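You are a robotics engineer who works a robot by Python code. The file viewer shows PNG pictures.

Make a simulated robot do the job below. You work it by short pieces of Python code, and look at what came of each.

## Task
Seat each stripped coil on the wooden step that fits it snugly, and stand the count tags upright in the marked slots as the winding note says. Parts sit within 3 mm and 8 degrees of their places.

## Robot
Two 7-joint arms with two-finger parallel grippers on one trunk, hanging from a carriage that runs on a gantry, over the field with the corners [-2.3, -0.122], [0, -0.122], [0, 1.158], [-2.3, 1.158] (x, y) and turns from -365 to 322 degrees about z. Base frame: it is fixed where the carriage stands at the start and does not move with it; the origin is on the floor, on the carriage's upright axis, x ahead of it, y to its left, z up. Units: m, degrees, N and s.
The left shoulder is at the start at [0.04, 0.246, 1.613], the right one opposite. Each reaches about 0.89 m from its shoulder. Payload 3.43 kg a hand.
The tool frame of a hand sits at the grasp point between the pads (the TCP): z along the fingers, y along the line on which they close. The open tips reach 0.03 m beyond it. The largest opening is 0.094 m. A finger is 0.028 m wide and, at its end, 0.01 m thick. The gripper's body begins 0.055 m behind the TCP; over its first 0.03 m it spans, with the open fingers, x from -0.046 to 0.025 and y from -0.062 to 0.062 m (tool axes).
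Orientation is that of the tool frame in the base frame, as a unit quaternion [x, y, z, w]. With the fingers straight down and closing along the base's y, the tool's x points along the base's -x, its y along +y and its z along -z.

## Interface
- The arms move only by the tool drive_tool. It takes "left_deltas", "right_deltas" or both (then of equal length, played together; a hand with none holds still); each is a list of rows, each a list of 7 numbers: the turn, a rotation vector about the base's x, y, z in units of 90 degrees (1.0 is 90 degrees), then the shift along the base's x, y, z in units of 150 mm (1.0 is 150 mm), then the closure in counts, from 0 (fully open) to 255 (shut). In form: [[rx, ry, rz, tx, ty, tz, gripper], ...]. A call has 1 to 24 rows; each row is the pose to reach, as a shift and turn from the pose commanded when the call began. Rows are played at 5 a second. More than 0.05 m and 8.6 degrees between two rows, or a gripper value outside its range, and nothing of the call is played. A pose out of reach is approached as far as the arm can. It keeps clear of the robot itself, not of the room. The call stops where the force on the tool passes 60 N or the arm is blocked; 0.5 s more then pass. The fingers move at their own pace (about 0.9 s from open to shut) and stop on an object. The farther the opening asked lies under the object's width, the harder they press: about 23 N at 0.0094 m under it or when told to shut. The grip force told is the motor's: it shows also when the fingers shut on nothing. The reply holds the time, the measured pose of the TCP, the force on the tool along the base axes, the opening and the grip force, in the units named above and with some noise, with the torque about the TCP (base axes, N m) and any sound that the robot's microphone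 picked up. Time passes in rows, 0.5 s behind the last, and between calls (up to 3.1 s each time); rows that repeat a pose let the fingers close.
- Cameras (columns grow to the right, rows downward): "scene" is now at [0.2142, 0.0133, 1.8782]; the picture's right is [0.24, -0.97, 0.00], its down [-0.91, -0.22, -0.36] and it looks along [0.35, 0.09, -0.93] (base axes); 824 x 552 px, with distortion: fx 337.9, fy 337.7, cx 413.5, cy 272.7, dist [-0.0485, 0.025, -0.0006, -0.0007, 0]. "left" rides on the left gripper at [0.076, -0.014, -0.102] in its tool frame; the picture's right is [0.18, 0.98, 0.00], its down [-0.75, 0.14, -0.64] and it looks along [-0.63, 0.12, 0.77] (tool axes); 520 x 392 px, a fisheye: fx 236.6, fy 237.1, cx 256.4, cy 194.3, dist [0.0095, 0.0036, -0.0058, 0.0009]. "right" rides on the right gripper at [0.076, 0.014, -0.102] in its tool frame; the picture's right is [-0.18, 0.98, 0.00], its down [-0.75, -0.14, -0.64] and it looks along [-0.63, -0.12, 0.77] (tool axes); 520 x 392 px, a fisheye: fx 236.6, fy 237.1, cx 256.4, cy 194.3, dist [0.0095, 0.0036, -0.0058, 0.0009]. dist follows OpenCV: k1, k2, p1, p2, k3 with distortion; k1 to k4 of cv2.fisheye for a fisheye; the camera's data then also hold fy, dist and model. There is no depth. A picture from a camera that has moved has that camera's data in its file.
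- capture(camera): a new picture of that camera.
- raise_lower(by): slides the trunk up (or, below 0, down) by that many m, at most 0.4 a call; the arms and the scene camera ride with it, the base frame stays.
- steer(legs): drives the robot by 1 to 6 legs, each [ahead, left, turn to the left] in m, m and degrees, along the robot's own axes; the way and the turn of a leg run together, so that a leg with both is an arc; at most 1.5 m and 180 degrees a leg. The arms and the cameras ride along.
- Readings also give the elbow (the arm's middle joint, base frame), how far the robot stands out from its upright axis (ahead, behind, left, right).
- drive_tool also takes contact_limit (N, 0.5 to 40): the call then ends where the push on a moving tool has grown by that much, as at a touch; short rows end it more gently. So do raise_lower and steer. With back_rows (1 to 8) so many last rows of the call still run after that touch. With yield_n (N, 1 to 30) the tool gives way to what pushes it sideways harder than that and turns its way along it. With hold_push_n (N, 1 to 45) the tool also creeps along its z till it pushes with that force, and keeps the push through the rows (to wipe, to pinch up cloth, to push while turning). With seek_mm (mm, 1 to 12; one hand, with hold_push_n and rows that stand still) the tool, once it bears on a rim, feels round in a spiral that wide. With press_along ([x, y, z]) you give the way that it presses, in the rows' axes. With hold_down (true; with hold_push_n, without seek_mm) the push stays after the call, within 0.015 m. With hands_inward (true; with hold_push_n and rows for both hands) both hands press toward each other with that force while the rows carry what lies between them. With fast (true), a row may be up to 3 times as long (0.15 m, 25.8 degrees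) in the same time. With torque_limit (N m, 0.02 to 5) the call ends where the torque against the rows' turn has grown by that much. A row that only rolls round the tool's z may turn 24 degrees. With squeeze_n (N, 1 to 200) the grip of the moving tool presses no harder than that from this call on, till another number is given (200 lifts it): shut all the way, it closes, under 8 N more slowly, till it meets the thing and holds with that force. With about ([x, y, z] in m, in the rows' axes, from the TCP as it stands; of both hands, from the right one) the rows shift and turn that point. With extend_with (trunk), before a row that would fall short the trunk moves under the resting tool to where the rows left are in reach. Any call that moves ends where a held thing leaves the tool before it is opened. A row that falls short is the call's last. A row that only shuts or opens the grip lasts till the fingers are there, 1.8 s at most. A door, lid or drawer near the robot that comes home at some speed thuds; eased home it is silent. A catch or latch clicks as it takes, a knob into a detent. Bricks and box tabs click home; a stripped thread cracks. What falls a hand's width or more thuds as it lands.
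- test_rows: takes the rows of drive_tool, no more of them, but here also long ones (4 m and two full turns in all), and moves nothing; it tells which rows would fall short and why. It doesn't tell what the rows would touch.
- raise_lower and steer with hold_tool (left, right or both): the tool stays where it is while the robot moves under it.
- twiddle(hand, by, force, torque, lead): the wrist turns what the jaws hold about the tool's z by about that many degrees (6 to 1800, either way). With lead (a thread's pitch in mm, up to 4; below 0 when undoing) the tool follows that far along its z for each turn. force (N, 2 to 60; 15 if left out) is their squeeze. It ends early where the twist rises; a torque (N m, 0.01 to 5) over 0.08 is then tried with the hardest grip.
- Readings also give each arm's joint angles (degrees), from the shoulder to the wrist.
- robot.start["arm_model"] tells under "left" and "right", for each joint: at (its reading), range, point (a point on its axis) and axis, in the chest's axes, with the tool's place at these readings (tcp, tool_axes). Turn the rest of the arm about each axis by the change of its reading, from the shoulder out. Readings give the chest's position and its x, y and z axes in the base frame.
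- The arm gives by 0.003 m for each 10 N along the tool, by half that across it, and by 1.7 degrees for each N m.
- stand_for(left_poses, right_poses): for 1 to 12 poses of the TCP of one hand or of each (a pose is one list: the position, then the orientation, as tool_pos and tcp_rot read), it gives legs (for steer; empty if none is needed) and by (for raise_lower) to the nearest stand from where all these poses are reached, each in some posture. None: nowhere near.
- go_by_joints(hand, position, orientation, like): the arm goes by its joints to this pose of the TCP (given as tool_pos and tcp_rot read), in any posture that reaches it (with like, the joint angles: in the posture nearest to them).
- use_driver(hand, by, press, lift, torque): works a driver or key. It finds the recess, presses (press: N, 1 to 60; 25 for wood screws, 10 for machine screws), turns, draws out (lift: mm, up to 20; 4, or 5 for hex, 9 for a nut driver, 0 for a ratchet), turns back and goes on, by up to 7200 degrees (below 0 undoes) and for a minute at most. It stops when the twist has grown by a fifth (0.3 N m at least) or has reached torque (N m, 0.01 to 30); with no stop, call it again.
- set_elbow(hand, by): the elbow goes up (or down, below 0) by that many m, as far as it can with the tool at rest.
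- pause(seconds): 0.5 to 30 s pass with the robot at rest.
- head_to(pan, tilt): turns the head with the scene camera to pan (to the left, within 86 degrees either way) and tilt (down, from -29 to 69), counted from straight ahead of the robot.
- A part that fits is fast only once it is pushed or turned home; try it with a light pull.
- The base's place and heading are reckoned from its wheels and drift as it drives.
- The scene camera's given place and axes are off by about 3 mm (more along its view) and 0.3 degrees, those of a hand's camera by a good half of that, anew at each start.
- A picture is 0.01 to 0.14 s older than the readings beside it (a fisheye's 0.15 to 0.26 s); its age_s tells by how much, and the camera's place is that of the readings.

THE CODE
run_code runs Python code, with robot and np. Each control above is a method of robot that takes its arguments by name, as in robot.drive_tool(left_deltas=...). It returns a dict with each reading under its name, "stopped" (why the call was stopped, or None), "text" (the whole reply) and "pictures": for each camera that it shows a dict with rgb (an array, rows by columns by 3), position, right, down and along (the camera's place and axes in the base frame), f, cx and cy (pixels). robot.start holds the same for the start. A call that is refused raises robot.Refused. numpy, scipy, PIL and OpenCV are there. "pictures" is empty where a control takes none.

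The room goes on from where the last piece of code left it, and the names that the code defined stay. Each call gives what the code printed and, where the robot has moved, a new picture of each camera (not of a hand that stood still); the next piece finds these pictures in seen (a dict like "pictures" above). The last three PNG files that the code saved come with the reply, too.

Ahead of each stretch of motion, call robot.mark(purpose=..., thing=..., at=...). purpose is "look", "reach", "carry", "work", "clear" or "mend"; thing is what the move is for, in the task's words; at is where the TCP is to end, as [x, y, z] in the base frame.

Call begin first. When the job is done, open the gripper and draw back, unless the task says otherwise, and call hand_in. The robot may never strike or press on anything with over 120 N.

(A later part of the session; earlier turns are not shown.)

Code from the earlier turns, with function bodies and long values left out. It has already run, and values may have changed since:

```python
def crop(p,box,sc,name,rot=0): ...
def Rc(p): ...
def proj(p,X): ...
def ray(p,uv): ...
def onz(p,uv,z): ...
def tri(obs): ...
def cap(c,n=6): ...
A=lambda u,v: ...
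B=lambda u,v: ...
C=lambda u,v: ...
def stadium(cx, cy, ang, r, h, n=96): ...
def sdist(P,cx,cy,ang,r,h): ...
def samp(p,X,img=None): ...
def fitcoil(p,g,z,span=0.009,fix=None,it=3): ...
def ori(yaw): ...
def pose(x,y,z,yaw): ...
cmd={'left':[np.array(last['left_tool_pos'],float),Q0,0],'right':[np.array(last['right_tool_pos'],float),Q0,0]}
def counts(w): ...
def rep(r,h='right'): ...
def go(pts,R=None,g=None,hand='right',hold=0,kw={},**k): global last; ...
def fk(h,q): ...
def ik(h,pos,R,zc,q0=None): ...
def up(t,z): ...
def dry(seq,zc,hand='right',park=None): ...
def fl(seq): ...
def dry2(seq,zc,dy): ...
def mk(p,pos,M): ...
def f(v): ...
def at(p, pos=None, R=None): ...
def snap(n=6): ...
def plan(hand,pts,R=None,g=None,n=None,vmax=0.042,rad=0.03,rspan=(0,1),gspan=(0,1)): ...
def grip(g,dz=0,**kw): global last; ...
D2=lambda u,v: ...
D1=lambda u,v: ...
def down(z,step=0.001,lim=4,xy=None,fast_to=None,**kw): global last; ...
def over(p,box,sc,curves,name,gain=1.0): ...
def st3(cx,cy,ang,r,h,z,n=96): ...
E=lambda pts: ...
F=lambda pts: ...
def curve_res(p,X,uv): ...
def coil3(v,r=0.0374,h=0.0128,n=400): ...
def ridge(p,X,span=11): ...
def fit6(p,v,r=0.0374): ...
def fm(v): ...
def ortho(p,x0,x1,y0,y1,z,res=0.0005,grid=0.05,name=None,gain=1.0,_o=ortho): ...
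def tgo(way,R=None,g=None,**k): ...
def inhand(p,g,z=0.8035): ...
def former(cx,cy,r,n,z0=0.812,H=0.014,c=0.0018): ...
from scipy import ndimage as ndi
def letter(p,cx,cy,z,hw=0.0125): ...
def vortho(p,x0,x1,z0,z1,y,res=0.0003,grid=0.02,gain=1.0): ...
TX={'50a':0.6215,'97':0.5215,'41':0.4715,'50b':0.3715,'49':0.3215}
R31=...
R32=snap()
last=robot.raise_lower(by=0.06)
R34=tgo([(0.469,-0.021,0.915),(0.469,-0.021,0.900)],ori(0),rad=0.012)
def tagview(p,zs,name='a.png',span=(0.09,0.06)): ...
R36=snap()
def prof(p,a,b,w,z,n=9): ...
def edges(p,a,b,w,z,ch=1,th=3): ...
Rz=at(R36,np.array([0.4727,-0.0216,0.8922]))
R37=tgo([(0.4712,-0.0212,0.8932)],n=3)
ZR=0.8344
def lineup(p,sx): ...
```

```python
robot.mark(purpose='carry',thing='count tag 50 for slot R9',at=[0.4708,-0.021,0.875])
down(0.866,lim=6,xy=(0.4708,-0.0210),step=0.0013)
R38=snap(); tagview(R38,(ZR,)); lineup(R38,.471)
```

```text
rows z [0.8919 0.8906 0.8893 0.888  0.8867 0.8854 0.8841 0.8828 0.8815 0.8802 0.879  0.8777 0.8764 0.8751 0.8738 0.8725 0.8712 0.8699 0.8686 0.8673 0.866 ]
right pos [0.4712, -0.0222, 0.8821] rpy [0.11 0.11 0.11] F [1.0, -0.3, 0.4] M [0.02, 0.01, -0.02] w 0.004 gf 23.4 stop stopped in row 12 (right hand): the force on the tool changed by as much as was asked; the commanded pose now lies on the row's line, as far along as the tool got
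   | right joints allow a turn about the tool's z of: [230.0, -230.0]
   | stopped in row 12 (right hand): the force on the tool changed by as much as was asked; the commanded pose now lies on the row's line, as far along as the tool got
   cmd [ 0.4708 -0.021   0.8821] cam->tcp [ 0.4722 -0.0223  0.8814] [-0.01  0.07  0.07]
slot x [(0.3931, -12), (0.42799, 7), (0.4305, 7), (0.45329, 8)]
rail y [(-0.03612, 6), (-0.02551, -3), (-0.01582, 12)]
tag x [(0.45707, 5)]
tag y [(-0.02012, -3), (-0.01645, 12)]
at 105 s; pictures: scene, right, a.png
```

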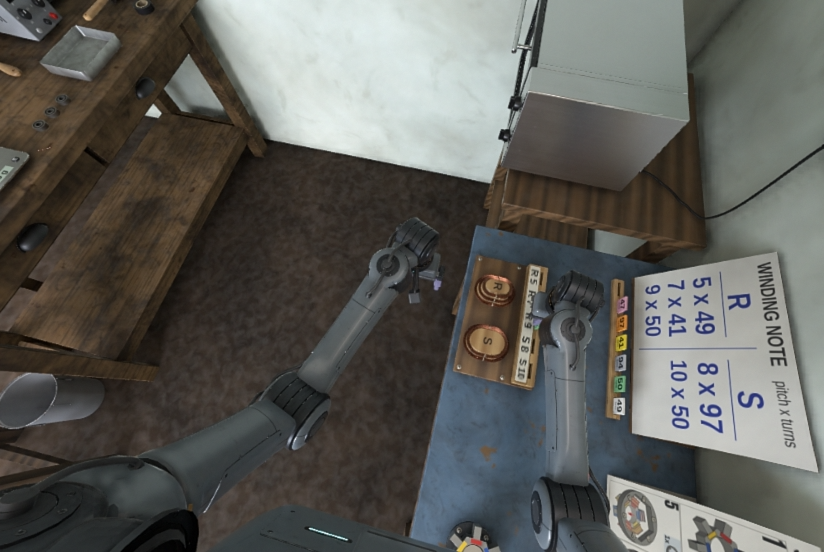

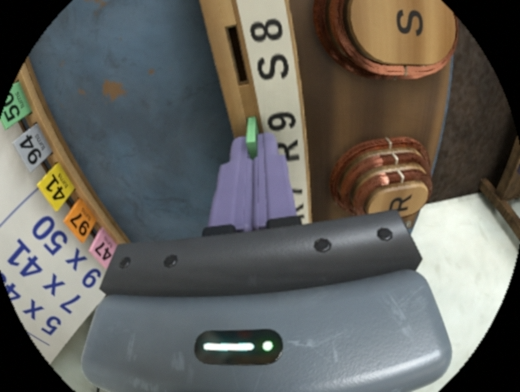

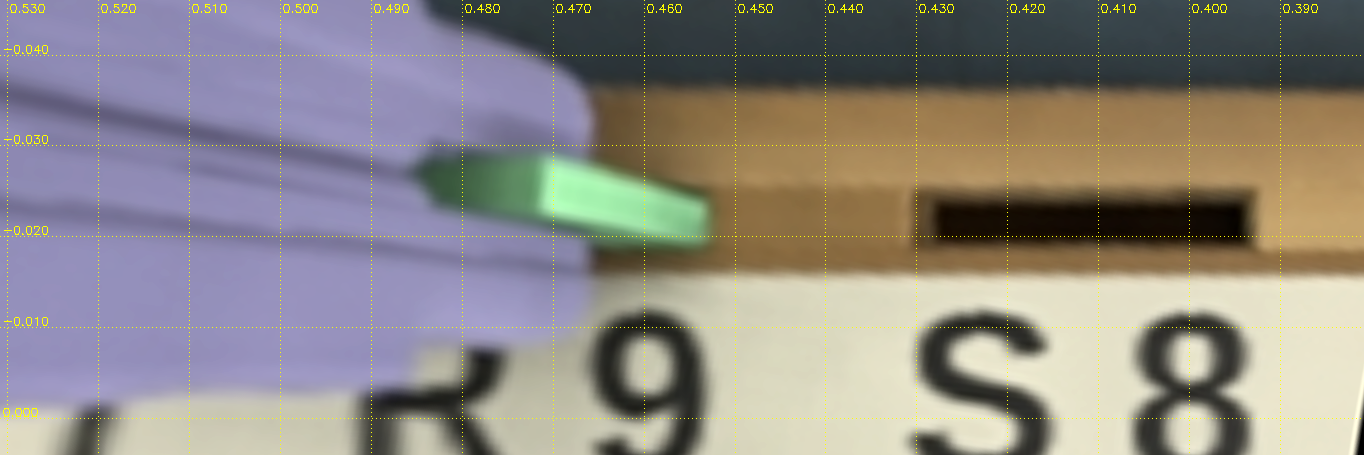

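```python
def to_tag(prev,nxt,slot):
    x,y,z=cmd['right'][0]
    robot.mark(purpose='clear',thing=prev,at=[x,y,0.912])
    grip(counts(0.022))
    tx=TX[nxt]-0.0005
    robot.mark(purpose='reach',thing=f'count tag {nxt[:2]} for slot {slot}',at=[tx,-0.2355,0.861])
    p=tgo([(x,y,0.920),(tx,-0.2355,0.905),(tx,-0.2355,0.888)],ori(0),rad=0.014)
    for ch in (0,1): print('x',edges(p,(tx-.026,-.236),(tx+.026,-.236),.001,.849,ch=ch,th=2)); print('y',edges(p,(tx+.015,-.243),(tx+.015,-.228),.0006,.849,ch=ch,th=2))
    tagview(p,(0.849,)); return p
cmd['right'][0][2]=0.8812
R39=to_tag('count tag 50 for slot R9','97','S8')
```

```text
right pos [0.4712, -0.0222, 0.8821] rpy [0.11 0.11 0.11] F [-1.4, 0.5, -0.1] M [0.01, 0.0, 0.0] w 0.0218 gf 0.1 stop None
   | left_mean force: [0.0, 0.31, -0.01]
   | right_mean force: [0.4, 0.46, 0.27]
   | right joints allow a turn about the tool's z of: [230.0, -230.0]
right pos [0.5215, -0.2373, 0.8887] rpy [0.11 0.11 0.11] F [-0.7, -0.1, -0.1] M [-0.02, 0.05, 0.0] w 0.0218 gf 0.0 stop None
   | right joints allow a turn about the tool's z of: [340.0, -250.0]
   q [21.2, 8.6, 19.7, 69.8, 9.8, -92.7, -31.0] chest z 1.3931
   cmd [ 0.521  -0.2355  0.888 ] cam->tcp [ 0.5214 -0.2373  0.8877] [0.01 0.14 0.1 ]
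x [(0.49593, 6), (0.50057, 3), (0.50464, -12), (0.54036, 5)]
y [(-0.23815, 4), (-0.23311, 7), (-0.23114, -11)]
x [(0.49596, 4), (0.50075, 2), (0.50465, -9), (0.54035, 4)]
y [(-0.2331, 7), (-0.23118, -8)]
at 109 s; pictures: scene, right, a.png
```

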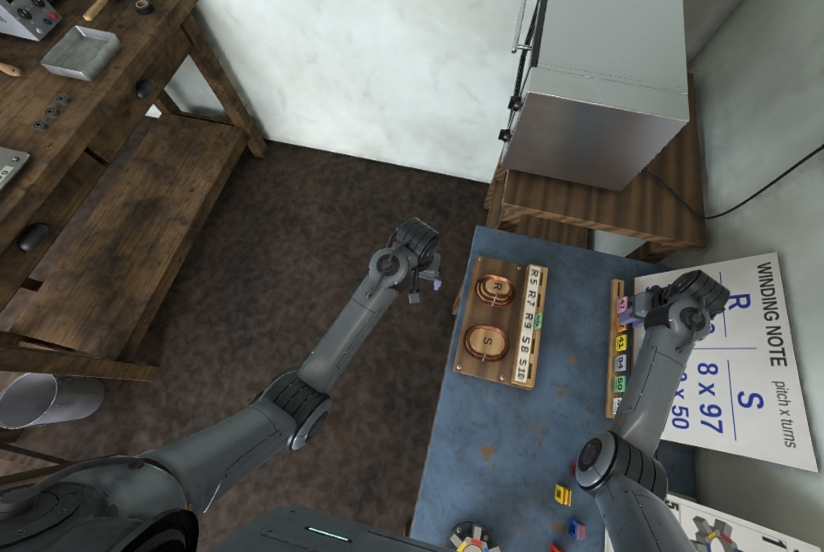

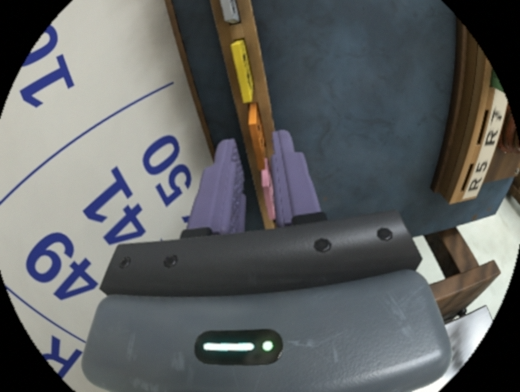

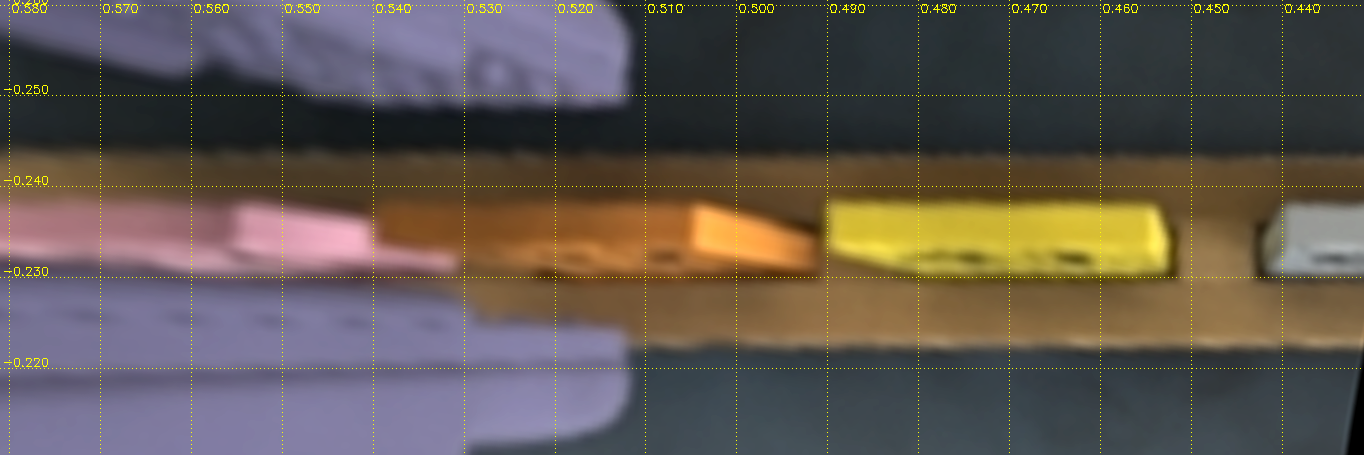

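```python
SX={'R5':0.5910,'R7':0.5310,'R9':0.4710,'S8':0.4110,'S10':0.3510}
def carry_tag(tx,ty,nxt,slot):
    go([(tx,ty,0.861)],ori(0))
    grip(255,squeeze_n=20)
    assert 0.0015<last['right_width']<0.007
    sx=SX[slot]
    robot.mark(purpose='carry',thing=f'count tag {nxt[:2]} for slot {slot}',at=[sx,-0.021,0.881])
    way=[(tx,ty,0.915)]+([(sx-0.012,-0.06,0.915)] if abs(sx-tx)>0.15 else [])+[(sx,-0.021,0.912),(sx,-0.021,0.8955)]
    p=tgo(way,ori(0),rad=0.012 if len(way)==3 else 0.016)
    lineup(p,sx)
    ortho(p,sx-.085,sx+.01,-0.042,-0.005,ZR,res=0.00007,grid=0.005,gain=1.1,name='a.png'); return p
R40=carry_tag(0.522,-0.2354,'97','S8')
```

```text
right pos [0.523, -0.2359, 0.8617] rpy [0.11 0.11 0.11] F [0.0, -0.1, -0.4] M [-0.06, 0.05, 0.02] w 0.0218 gf 0.0 stop None
   | right joints allow a turn about the tool's z of: [340.0, -250.0]
right pos [0.5228, -0.2359, 0.8615] rpy [0.11 0.11 0.11] F [0.2, -0.1, 0.6] M [-0.07, 0.01, -0.01] w 0.0039 gf 19.5 stop None
   | left_mean force: [-0.09, 0.2, 0.01]
   | right_mean force: [0.2, -0.33, 0.03]
   | right joints allow a turn about the tool's z of: [340.0, -250.0]
right pos [0.4114, -0.0212, 0.8966] rpy [0.11 0.11 0.11] F [-0.3, -0.1, -1.1] M [0.0, -0.01, 0.0] w 0.0039 gf 19.2 stop None
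   | right joints allow a turn about the tool's z of: [220.0, -200.0]
   q [-3.0, 3.4, -7.3, 103.5, 16.5, -100.6, -8.5] chest z 1.3931
   cmd [ 0.411  -0.021   0.8955] cam->tcp [ 0.4118 -0.0214  0.8951] [-0.02  0.24  0.12]
slot x [(0.33351, -12), (0.36758, 7), (0.36987, 9), (0.39175, -12), (0.39369, 18)]
rail y [(-0.036, 7), (-0.01875, -6), (-0.0161, 13)]
tag x [(0.39063, -12), (0.39254, 18)]
tag y [(-0.02508, 10), (-0.01933, -15), (-0.01588, 10)]
at 115 s; pictures: scene, right, a.png
```

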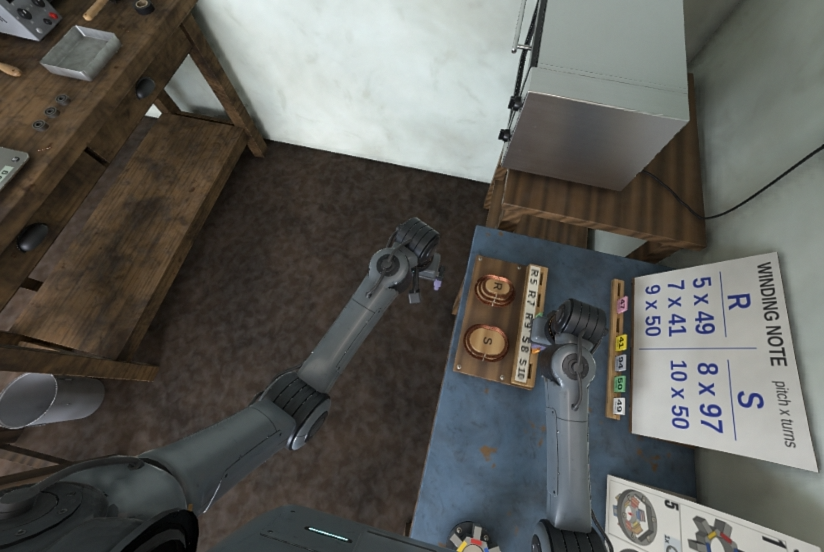

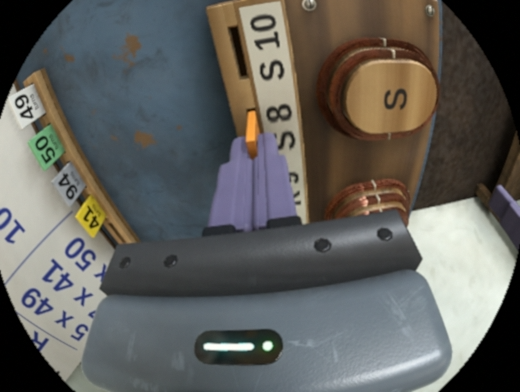

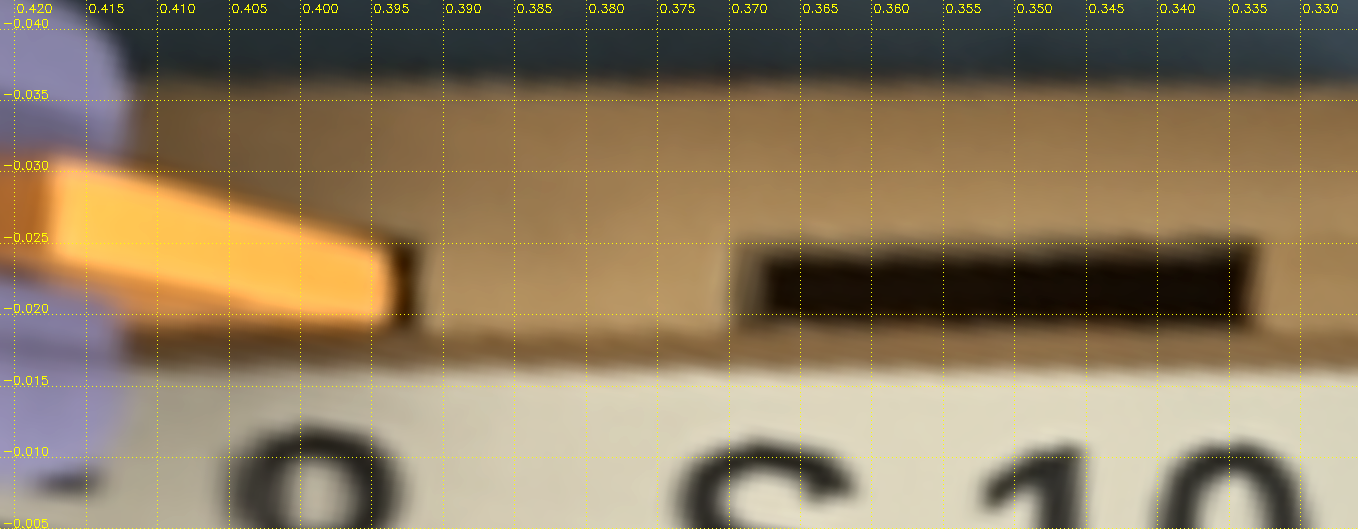

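```python
print(R40['age_s'],R34['age_s'])
def close_in(x,y,sx):
    p=tgo([(x,y,0.8937)],n=3); lineup(p,sx); print(p['age_s'])
    ortho(p,sx-.085,sx+.01,-0.042,-0.005,ZR,res=0.00007,grid=0.005,gain=1.1,name='a.png'); return p
R41=close_in(0.4124,-0.0219,0.411)
```

```text
0.249 0.219
right pos [0.4129, -0.0232, 0.8936] rpy [0.11 0.11 0.11] F [0.2, -0.7, -0.9] M [0.0, 0.0, 0.03] w 0.0039 gf 19.0 stop None
   | right joints allow a turn about the tool's z of: [220.0, -200.0]
   q [-2.8, 3.3, -7.2, 102.9, 16.5, -100.3, -8.6] chest z 1.3931
   cmd [ 0.4124 -0.0219  0.8937] cam->tcp [ 0.4131 -0.0212  0.8947] [0.08 0.18 0.11]
slot x [(0.33331, -12), (0.36825, 8), (0.37049, 10), (0.39284, -11), (0.39463, 15)]
rail y [(-0.03609, 7), (-0.01874, -6), (-0.01598, 13)]
tag x [(0.39229, -11), (0.39407, 16)]
tag y [(-0.02602, 9), (-0.02016, -17), (-0.0183, 4), (-0.01598, 10)]
0.219
at 116 s; pictures: scene, a.png
```

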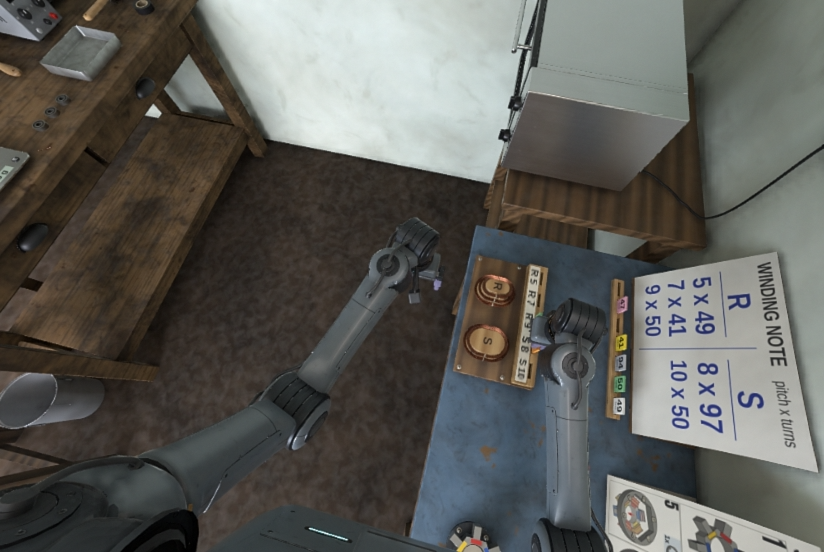

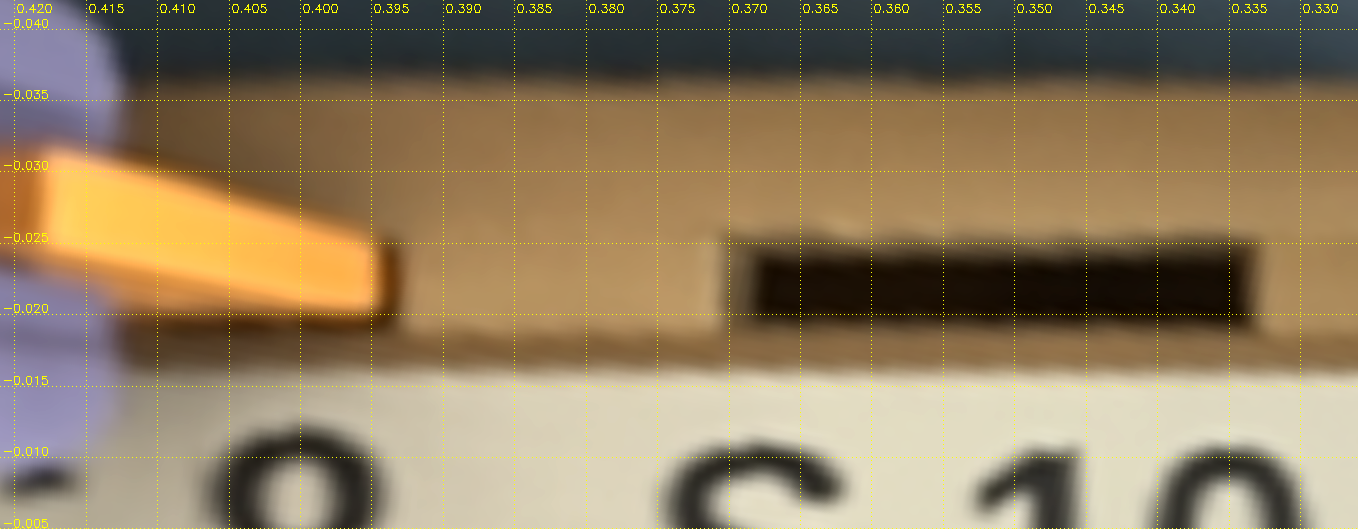

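```python
def insert(xy=None):
    down(0.876,lim=6,xy=xy,step=0.0013); p=snap()
    ortho(p,cmd['right'][0][0]-.085,cmd['right'][0][0]+.03,-0.042,0.008,ZR,res=0.0001,grid=0.01,gain=1.1,name='b.png')
    ok=cmd['right'][0][2]<0.8838
    if ok: cmd['right'][0][2]=0.8812 if last['stopped'] else 0.876
    return ok
if insert(): R42=to_tag('count tag 97 for slot S8','41','R7')
```

```text
rows z [0.8924 0.8912 0.8899 0.8886 0.8874 0.8861 0.8848 0.8836 0.8823 0.8811 0.8798 0.8785 0.8773 0.876 ]
right pos [0.4135, -0.024, 0.8821] rpy [0.11 0.11 0.11] F [-0.2, 0.3, 1.1] M [0.0, -0.04, -0.01] w 0.0039 gf 18.9 stop stopped in row 14 (right hand): the force on the tool changed by as much as was asked; the commanded pose now lies on the row's line, as far along as the tool got
   | right joints allow a turn about the tool's z of: [220.0, -220.0]
   | stopped in row 14 (right hand): the force on the tool changed by as much as was asked; the commanded pose now lies on the row's line, as far along as the tool got
   cmd [ 0.4124 -0.0219  0.8815] cam->tcp [ 0.4141 -0.0234  0.8803] [-0.07  0.11  0.14]
right pos [0.4135, -0.0239, 0.8821] rpy [0.11 0.11 0.11] F [-1.0, 0.0, 0.2] M [0.0, 0.0, 0.01] w 0.0223 gf 0.1 stop None
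   | left_mean force: [0.09, -0.05, -0.07]
   | right_mean force: [0.17, 0.17, -0.05]
   | right joints allow a turn about the tool's z of: [220.0, -220.0]
right pos [0.472, -0.2373, 0.8883] rpy [0.11 0.11 0.11] F [0.5, 0.4, -0.1] M [0.01, -0.01, 0.01] w 0.0223 gf 0.1 stop None
   | right joints allow a turn about the tool's z of: [270.0, -210.0]
   q [12.8, 6.3, 23.4, 81.6, 5.5, -96.0, -29.4] chest z 1.3931
   cmd [ 0.471  -0.2355  0.888 ] cam->tcp [ 0.4732 -0.2361  0.8872] [-0.05  0.23  0.09]
x [(0.44585, 5), (0.45297, -9), (0.48797, -2)]
y [(-0.24259, 4), (-0.23263, -13), (-0.23063, 10), (-0.22881, -2)]
x [(0.44586, 5), (0.45298, -9), (0.48788, -2)]
y [(-0.24261, 3), (-0.23261, -12), (-0.2306, 10)]
at 123 s; pictures: scene, right, b.png, a.png
```

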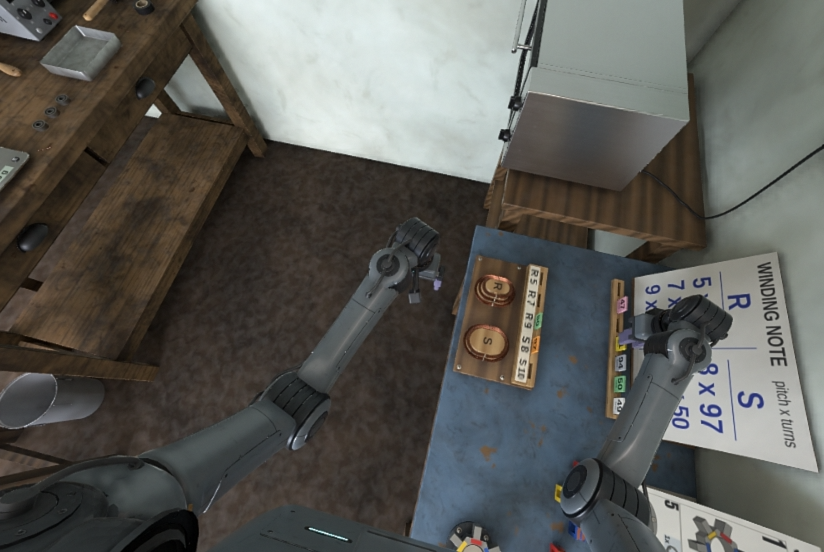

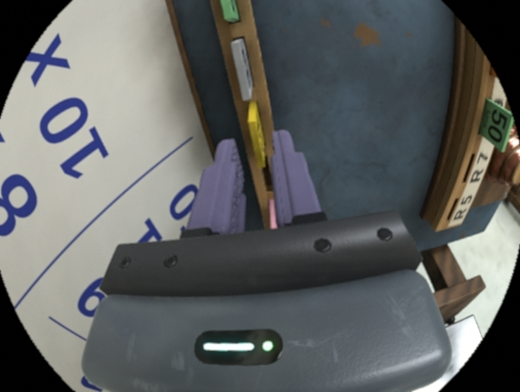

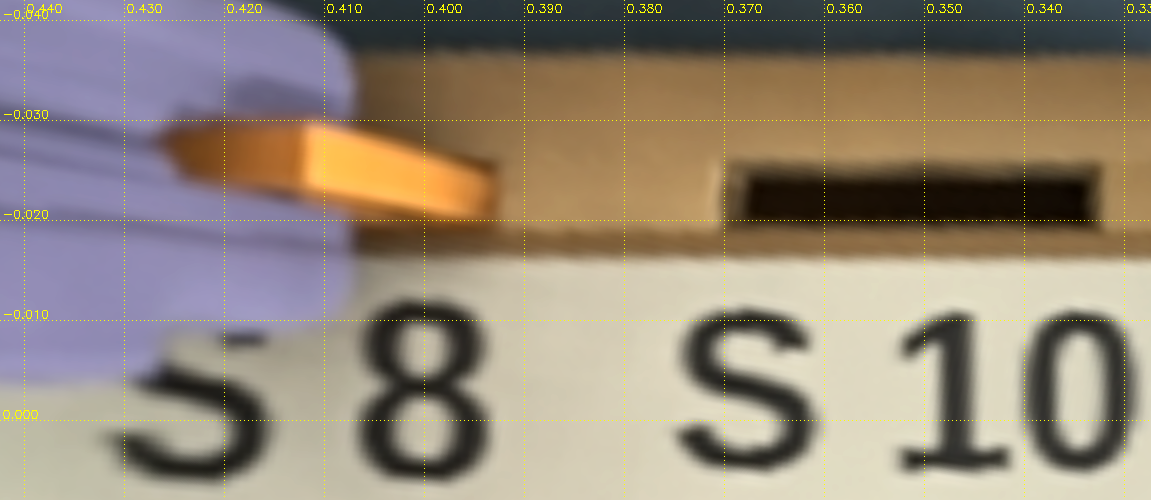

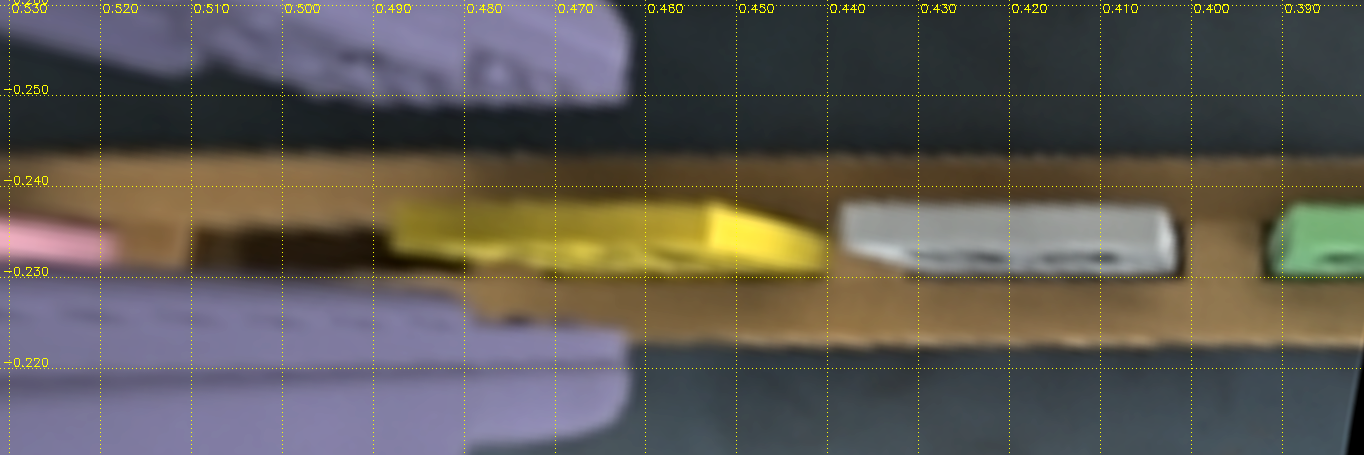

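```python
def carry_tag(tx,ty,nxt,slot,sy=-0.0214):
    global last
    go([(tx,ty,0.861)],ori(0))
    grip(255,squeeze_n=20)
    assert 0.0015<last['right_width']<0.007
    sx=SX[slot]+0.0004
    robot.mark(purpose='carry',thing=f'count tag {nxt[:2]} for slot {slot}',at=[sx,sy,0.881])
    way=[(tx,ty,0.915)]+([(sx-0.015,-0.06,0.915)] if abs(sx-tx)>0.15 else [])+[(sx,sy,0.912),(sx,sy,0.8947)]
    rows,end=plan('right',way,ori(0),rad=0.014)
    r=list(rows[-1]); r[5]-=0.0003/0.15; rows.append(r); end[0]=end[0]-[0,0,0.0003]
    t=robot.test_rows(right_deltas=rows)['text']; assert 'every row' in t,t
    last=robot.drive_tool(right_deltas=rows); cmd['right']=end; rep(last); p=snap()
    lineup(p,sx)
    ortho(p,sx-.085,sx+.01,-0.042,-0.005,ZR,res=0.00007,grid=0.005,gain=1.1,name='a.png'); return p
R43=carry_tag(0.4707,-0.2353,'41','R7')
```

```text
right pos [0.4707, -0.2364, 0.8621] rpy [0.11 0.11 0.11] F [-0.3, -0.6, 0.4] M [-0.02, -0.01, 0.0] w 0.0223 gf 0.1 stop None
   | right joints allow a turn about the tool's z of: [340.0, -250.0]
right pos [0.4708, -0.2363, 0.8619] rpy [0.11 0.11 0.11] F [0.3, 0.5, 1.6] M [0.03, 0.05, 0.0] w 0.0042 gf 22.9 stop None
   | left_mean force: [0.05, -0.14, -0.15]
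   | right_mean force: [-0.06, 0.03, 0.69]
   | right joints allow a turn about the tool's z of: [340.0, -250.0]
right pos [0.5299, -0.0212, 0.8944] rpy [0.11 0.11 0.11] F [-0.6, 0.5, 0.2] M [-0.02, 0.0, -0.01] w 0.0042 gf 22.9 stop None
   | right joints allow a turn about the tool's z of: [240.0, -240.0]
   cmd [ 0.5314 -0.0214  0.8944] cam->tcp [ 0.5311 -0.0215  0.8942] [-0.04  0.21  0.06]
slot x [(0.45287, 14), (0.45812, -6), (0.46223, 4), (0.46742, -4), (0.47171, 6), (0.49236, -3), (0.51265, -7), (0.51467, 20)]
rail y [(-0.03718, 4), (-0.01681, 11)]
tag x [(0.51189, -7), (0.51389, 20)]
tag y [(-0.02514, 16), (-0.01983, -15), (-0.01684, 10)]
at 129 s; pictures: scene, right, a.png
```

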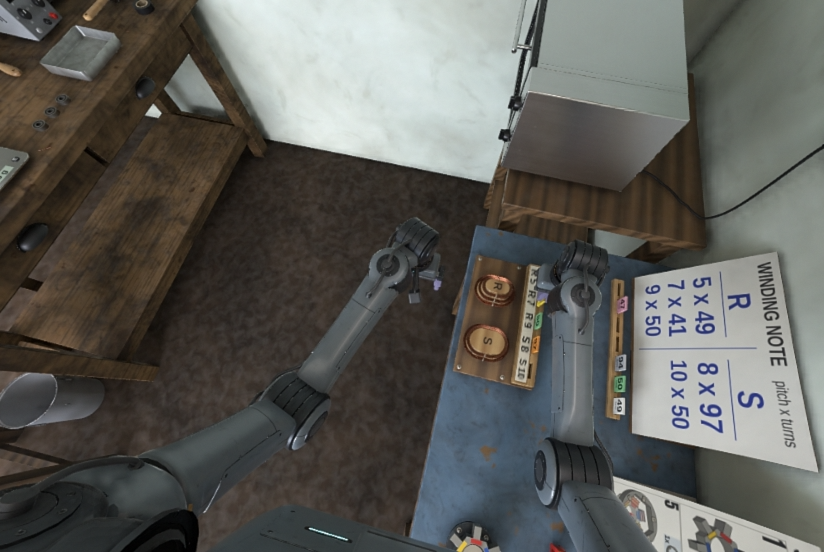

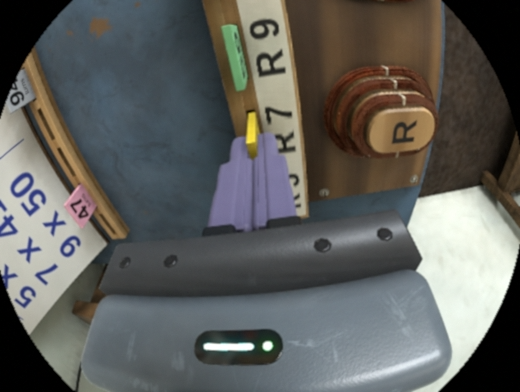

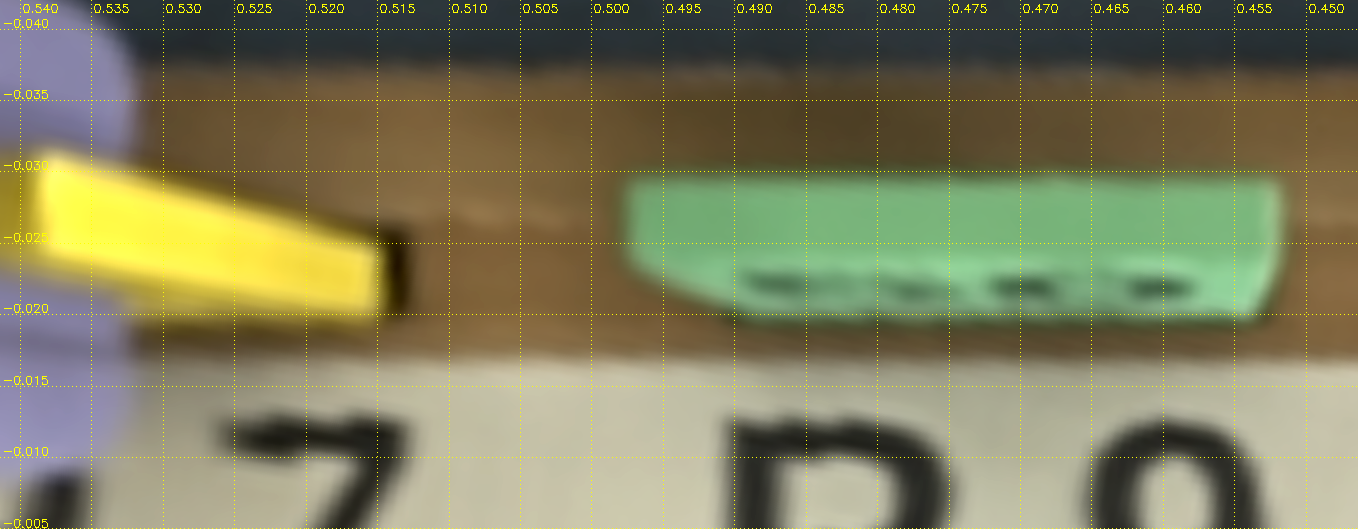

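```python
if insert((0.5314,-0.02245)): R44=to_tag('count tag 41 for slot R7','50b','S10')
```

```text
rows z [0.8932 0.8919 0.8907 0.8895 0.8883 0.887  0.8858 0.8846 0.8834 0.8821 0.8809 0.8797 0.8785 0.8772 0.876 ]
right pos [0.5323, -0.0231, 0.8816] rpy [0.11 0.11 0.11] F [-0.8, -0.1, 0.6] M [-0.02, 0.01, -0.01] w 0.0042 gf 22.8 stop stopped in row 14 (right hand): the force on the tool changed by as much as was asked; the commanded pose now lies on the row's line, as far along as the tool got
   | right joints allow a turn about the tool's z of: [250.0, -250.0]
   | stopped in row 14 (right hand): the force on the tool changed by as much as was asked; the commanded pose now lies on the row's line, as far along as the tool got
   cmd [ 0.5314 -0.0225  0.8813] cam->tcp [ 0.5325 -0.0238  0.8802] [-0.03  0.26  0.18]
right pos [0.5322, -0.0231, 0.8815] rpy [0.11 0.11 0.11] F [-1.4, -0.9, -0.8] M [0.0, -0.03, -0.01] w 0.022 gf 0.1 stop None
   | left_mean force: [-0.01, 0.22, -0.04]
   | right_mean force: [-0.03, 0.08, -0.15]
   | right joints allow a turn about the tool's z of: [250.0, -250.0]
right pos [0.3702, -0.2373, 0.8877] rpy [0.11 0.11 0.11] F [-0.5, 0.1, 0.2] M [-0.01, 0.05, -0.01] w 0.022 gf 0.1 stop None
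   | right joints allow a turn about the tool's z of: [250.0, -190.0]
   q [-1.2, 0.2, 30.3, 99.6, 4.9, -98.8, -34.9] chest z 1.3931
   cmd [ 0.371  -0.2355  0.888 ] cam->tcp [ 0.3722 -0.2365  0.887 ] [-0.   0.2  0.2]
x [(0.34673, 3), (0.34891, 2), (0.35433, -9), (0.38974, 4)]
y [(-0.24261, 2), (-0.2331, 8), (-0.23117, -8)]
x [(0.34634, 5), (0.35432, -11), (0.3901, 2)]
y [(-0.23792, 5), (-0.23313, 5), (-0.2312, -10)]
at 136 s; pictures: scene, right, b.png, a.png
```

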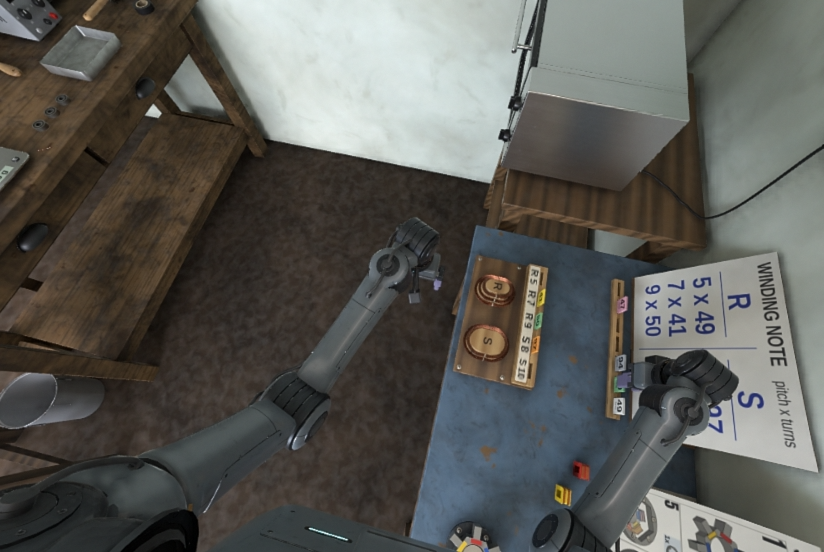

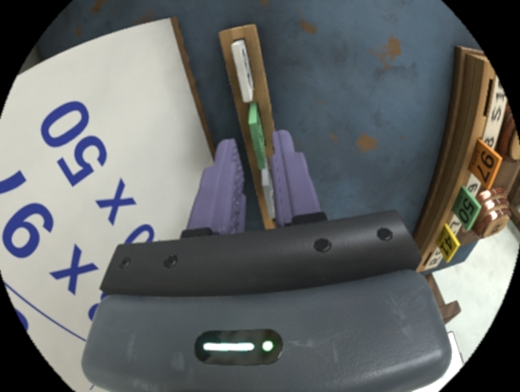

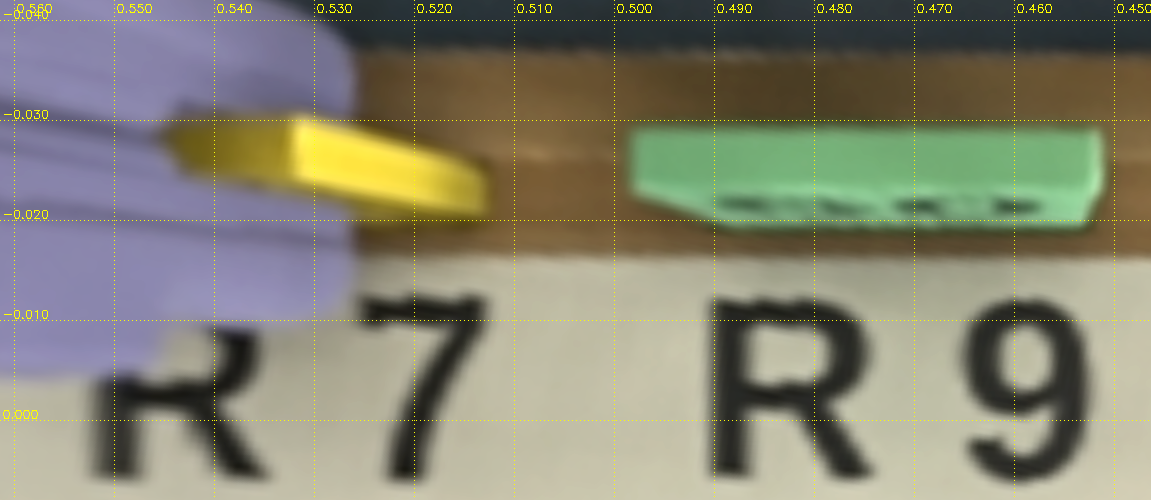

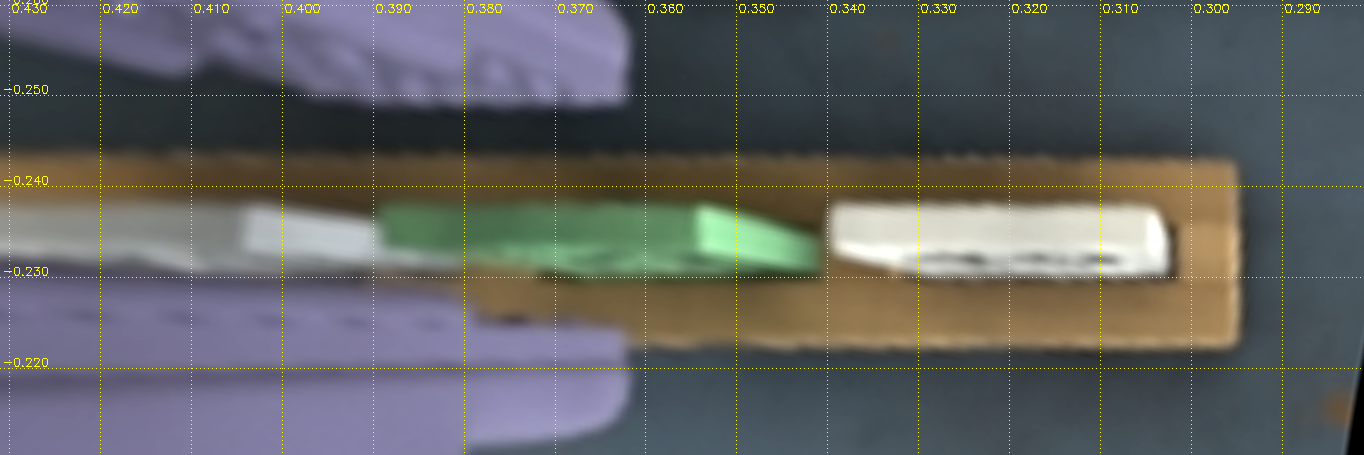

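```python
R45=carry_tag(0.3718,-0.2353,'50b','S10',sy=-0.0218)
```

```text
right pos [0.3722, -0.2359, 0.8603] rpy [0.11 0.11 0.11] F [-0.3, -0.1, -0.3] M [0.0, 0.0, -0.03] w 0.022 gf 0.0 stop None
   | right joints allow a turn about the tool's z of: [260.0, -200.0]
right pos [0.3722, -0.2359, 0.8602] rpy [0.11 0.11 0.11] F [0.9, -0.6, 0.6] M [0.03, 0.05, 0.02] w 0.0043 gf 23.3 stop None
   | left_mean force: [0.21, 0.06, 0.04]
   | right_mean force: [-0.16, 0.07, 0.09]
   | right joints allow a turn about the tool's z of: [260.0, -200.0]
right pos [0.3511, -0.0217, 0.8947] rpy [0.11 0.23 0.11] F [0.9, 0.6, -0.3] M [-0.05, -0.03, 0.01] w 0.0043 gf 22.9 stop None
   | right joints allow a turn about the tool's z of: [210.0, -150.0]
   cmd [ 0.3514 -0.0218  0.8944] cam->tcp [ 0.3518 -0.0214  0.893 ] [-0.04  0.21  0.09]
slot x [(0.30642, 5), (0.30886, -4), (0.31166, 10), (0.31495, 5), (0.31806, -6), (0.3328, -8), (0.33466, 18)]
rail y [(-0.03684, 5), (-0.01969, -4), (-0.01682, 4)]
tag x [(0.332, -8), (0.33384, 19)]
tag y [(-0.02568, 14), (-0.02007, -18), (-0.01694, 10)]
at 143 s; pictures: scene, right, a.png
```

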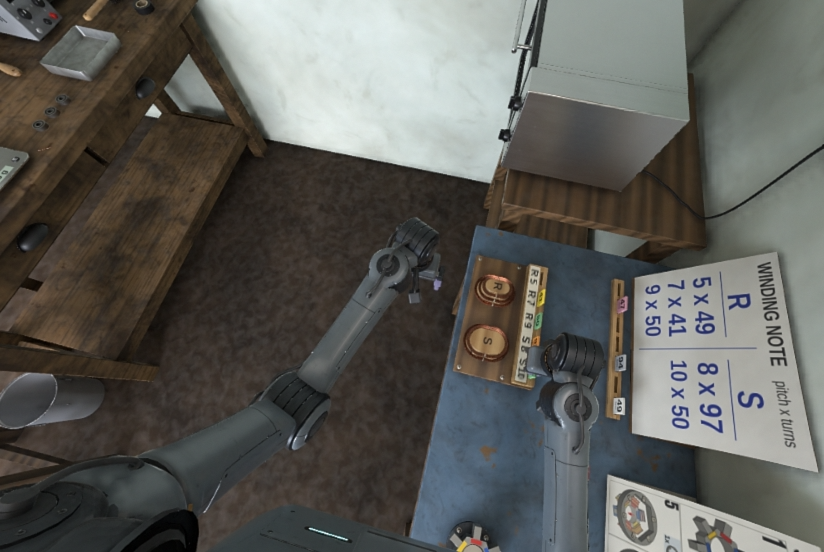

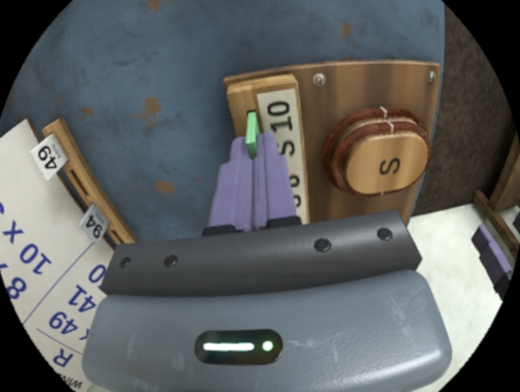

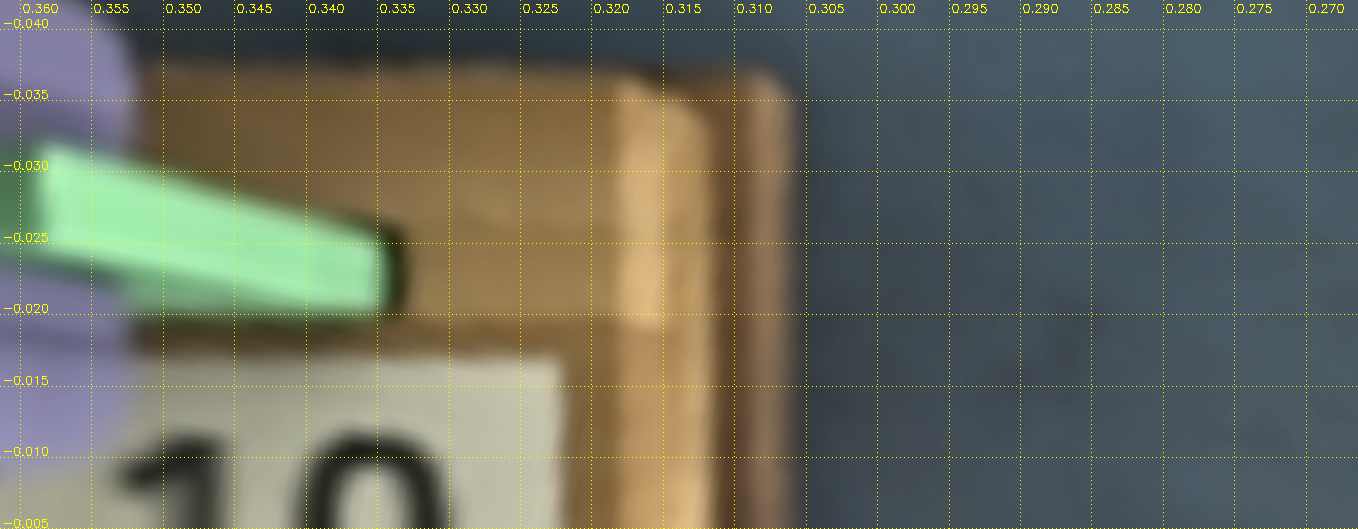

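```python
if insert((0.3516,-0.0227)): R46=to_tag('count tag 50 for slot S10','49','R5')
```

```text
rows z [0.8932 0.8919 0.8907 0.8895 0.8883 0.887  0.8858 0.8846 0.8834 0.8821 0.8809 0.8797 0.8785 0.8772 0.876 ]
right pos [0.3518, -0.0239, 0.8804] rpy [0.11 0.11 0.11] F [-0.2, 0.3, -0.5] M [-0.01, 0.05, 0.0] w 0.0043 gf 22.7 stop stopped in row 15 (right hand): the force on the tool changed by as much as was asked; the commanded pose now lies on the row's line, as far along as the tool got
   | right joints allow a turn about the tool's z of: [210.0, -160.0]
   | stopped in row 15 (right hand): the force on the tool changed by as much as was asked; the commanded pose now lies on the row's line, as far along as the tool got
   cmd [ 0.3516 -0.0227  0.8807] cam->tcp [ 0.353  -0.0231  0.8802] [-0.03  0.22  0.15]
right pos [0.3518, -0.0238, 0.8804] rpy [0.11 0.11 0.11] F [-0.5, 0.7, -0.1] M [0.0, 0.03, 0.01] w 0.0221 gf 0.1 stop None
   | left_mean force: [0.04, 0.13, -0.19]
   | right_mean force: [-0.39, 0.04, -0.21]
   | right joints allow a turn about the tool's z of: [210.0, -160.0]
right pos [0.321, -0.2357, 0.8877] rpy [0.11 0.23 0.11] F [0.1, 0.2, -0.3] M [0.01, 0.0, -0.02] w 0.0221 gf 0.0 stop None
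   | right joints allow a turn about the tool's z of: [250.0, -180.0]
   q [-7.1, -3.8, 34.1, 106.7, 4.7, -98.9, -38.7] chest z 1.3931
   cmd [ 0.321  -0.2355  0.888 ] cam->tcp [ 0.322  -0.2361  0.8864] [-0.07  0.23  0.12]
x [(0.29559, 5), (0.30376, -12), (0.33889, -4)]
y [(-0.23847, 3), (-0.23515, 3), (-0.23337, -16), (-0.23093, 9), (-0.22904, -4)]
x [(0.29559, 5), (0.30376, -13), (0.33888, -5)]
y [(-0.23858, 5), (-0.23519, 3), (-0.23336, -17), (-0.23088, 8), (-0.22905, -2)]
at 150 s; pictures: scene, right, b.png, a.png
```

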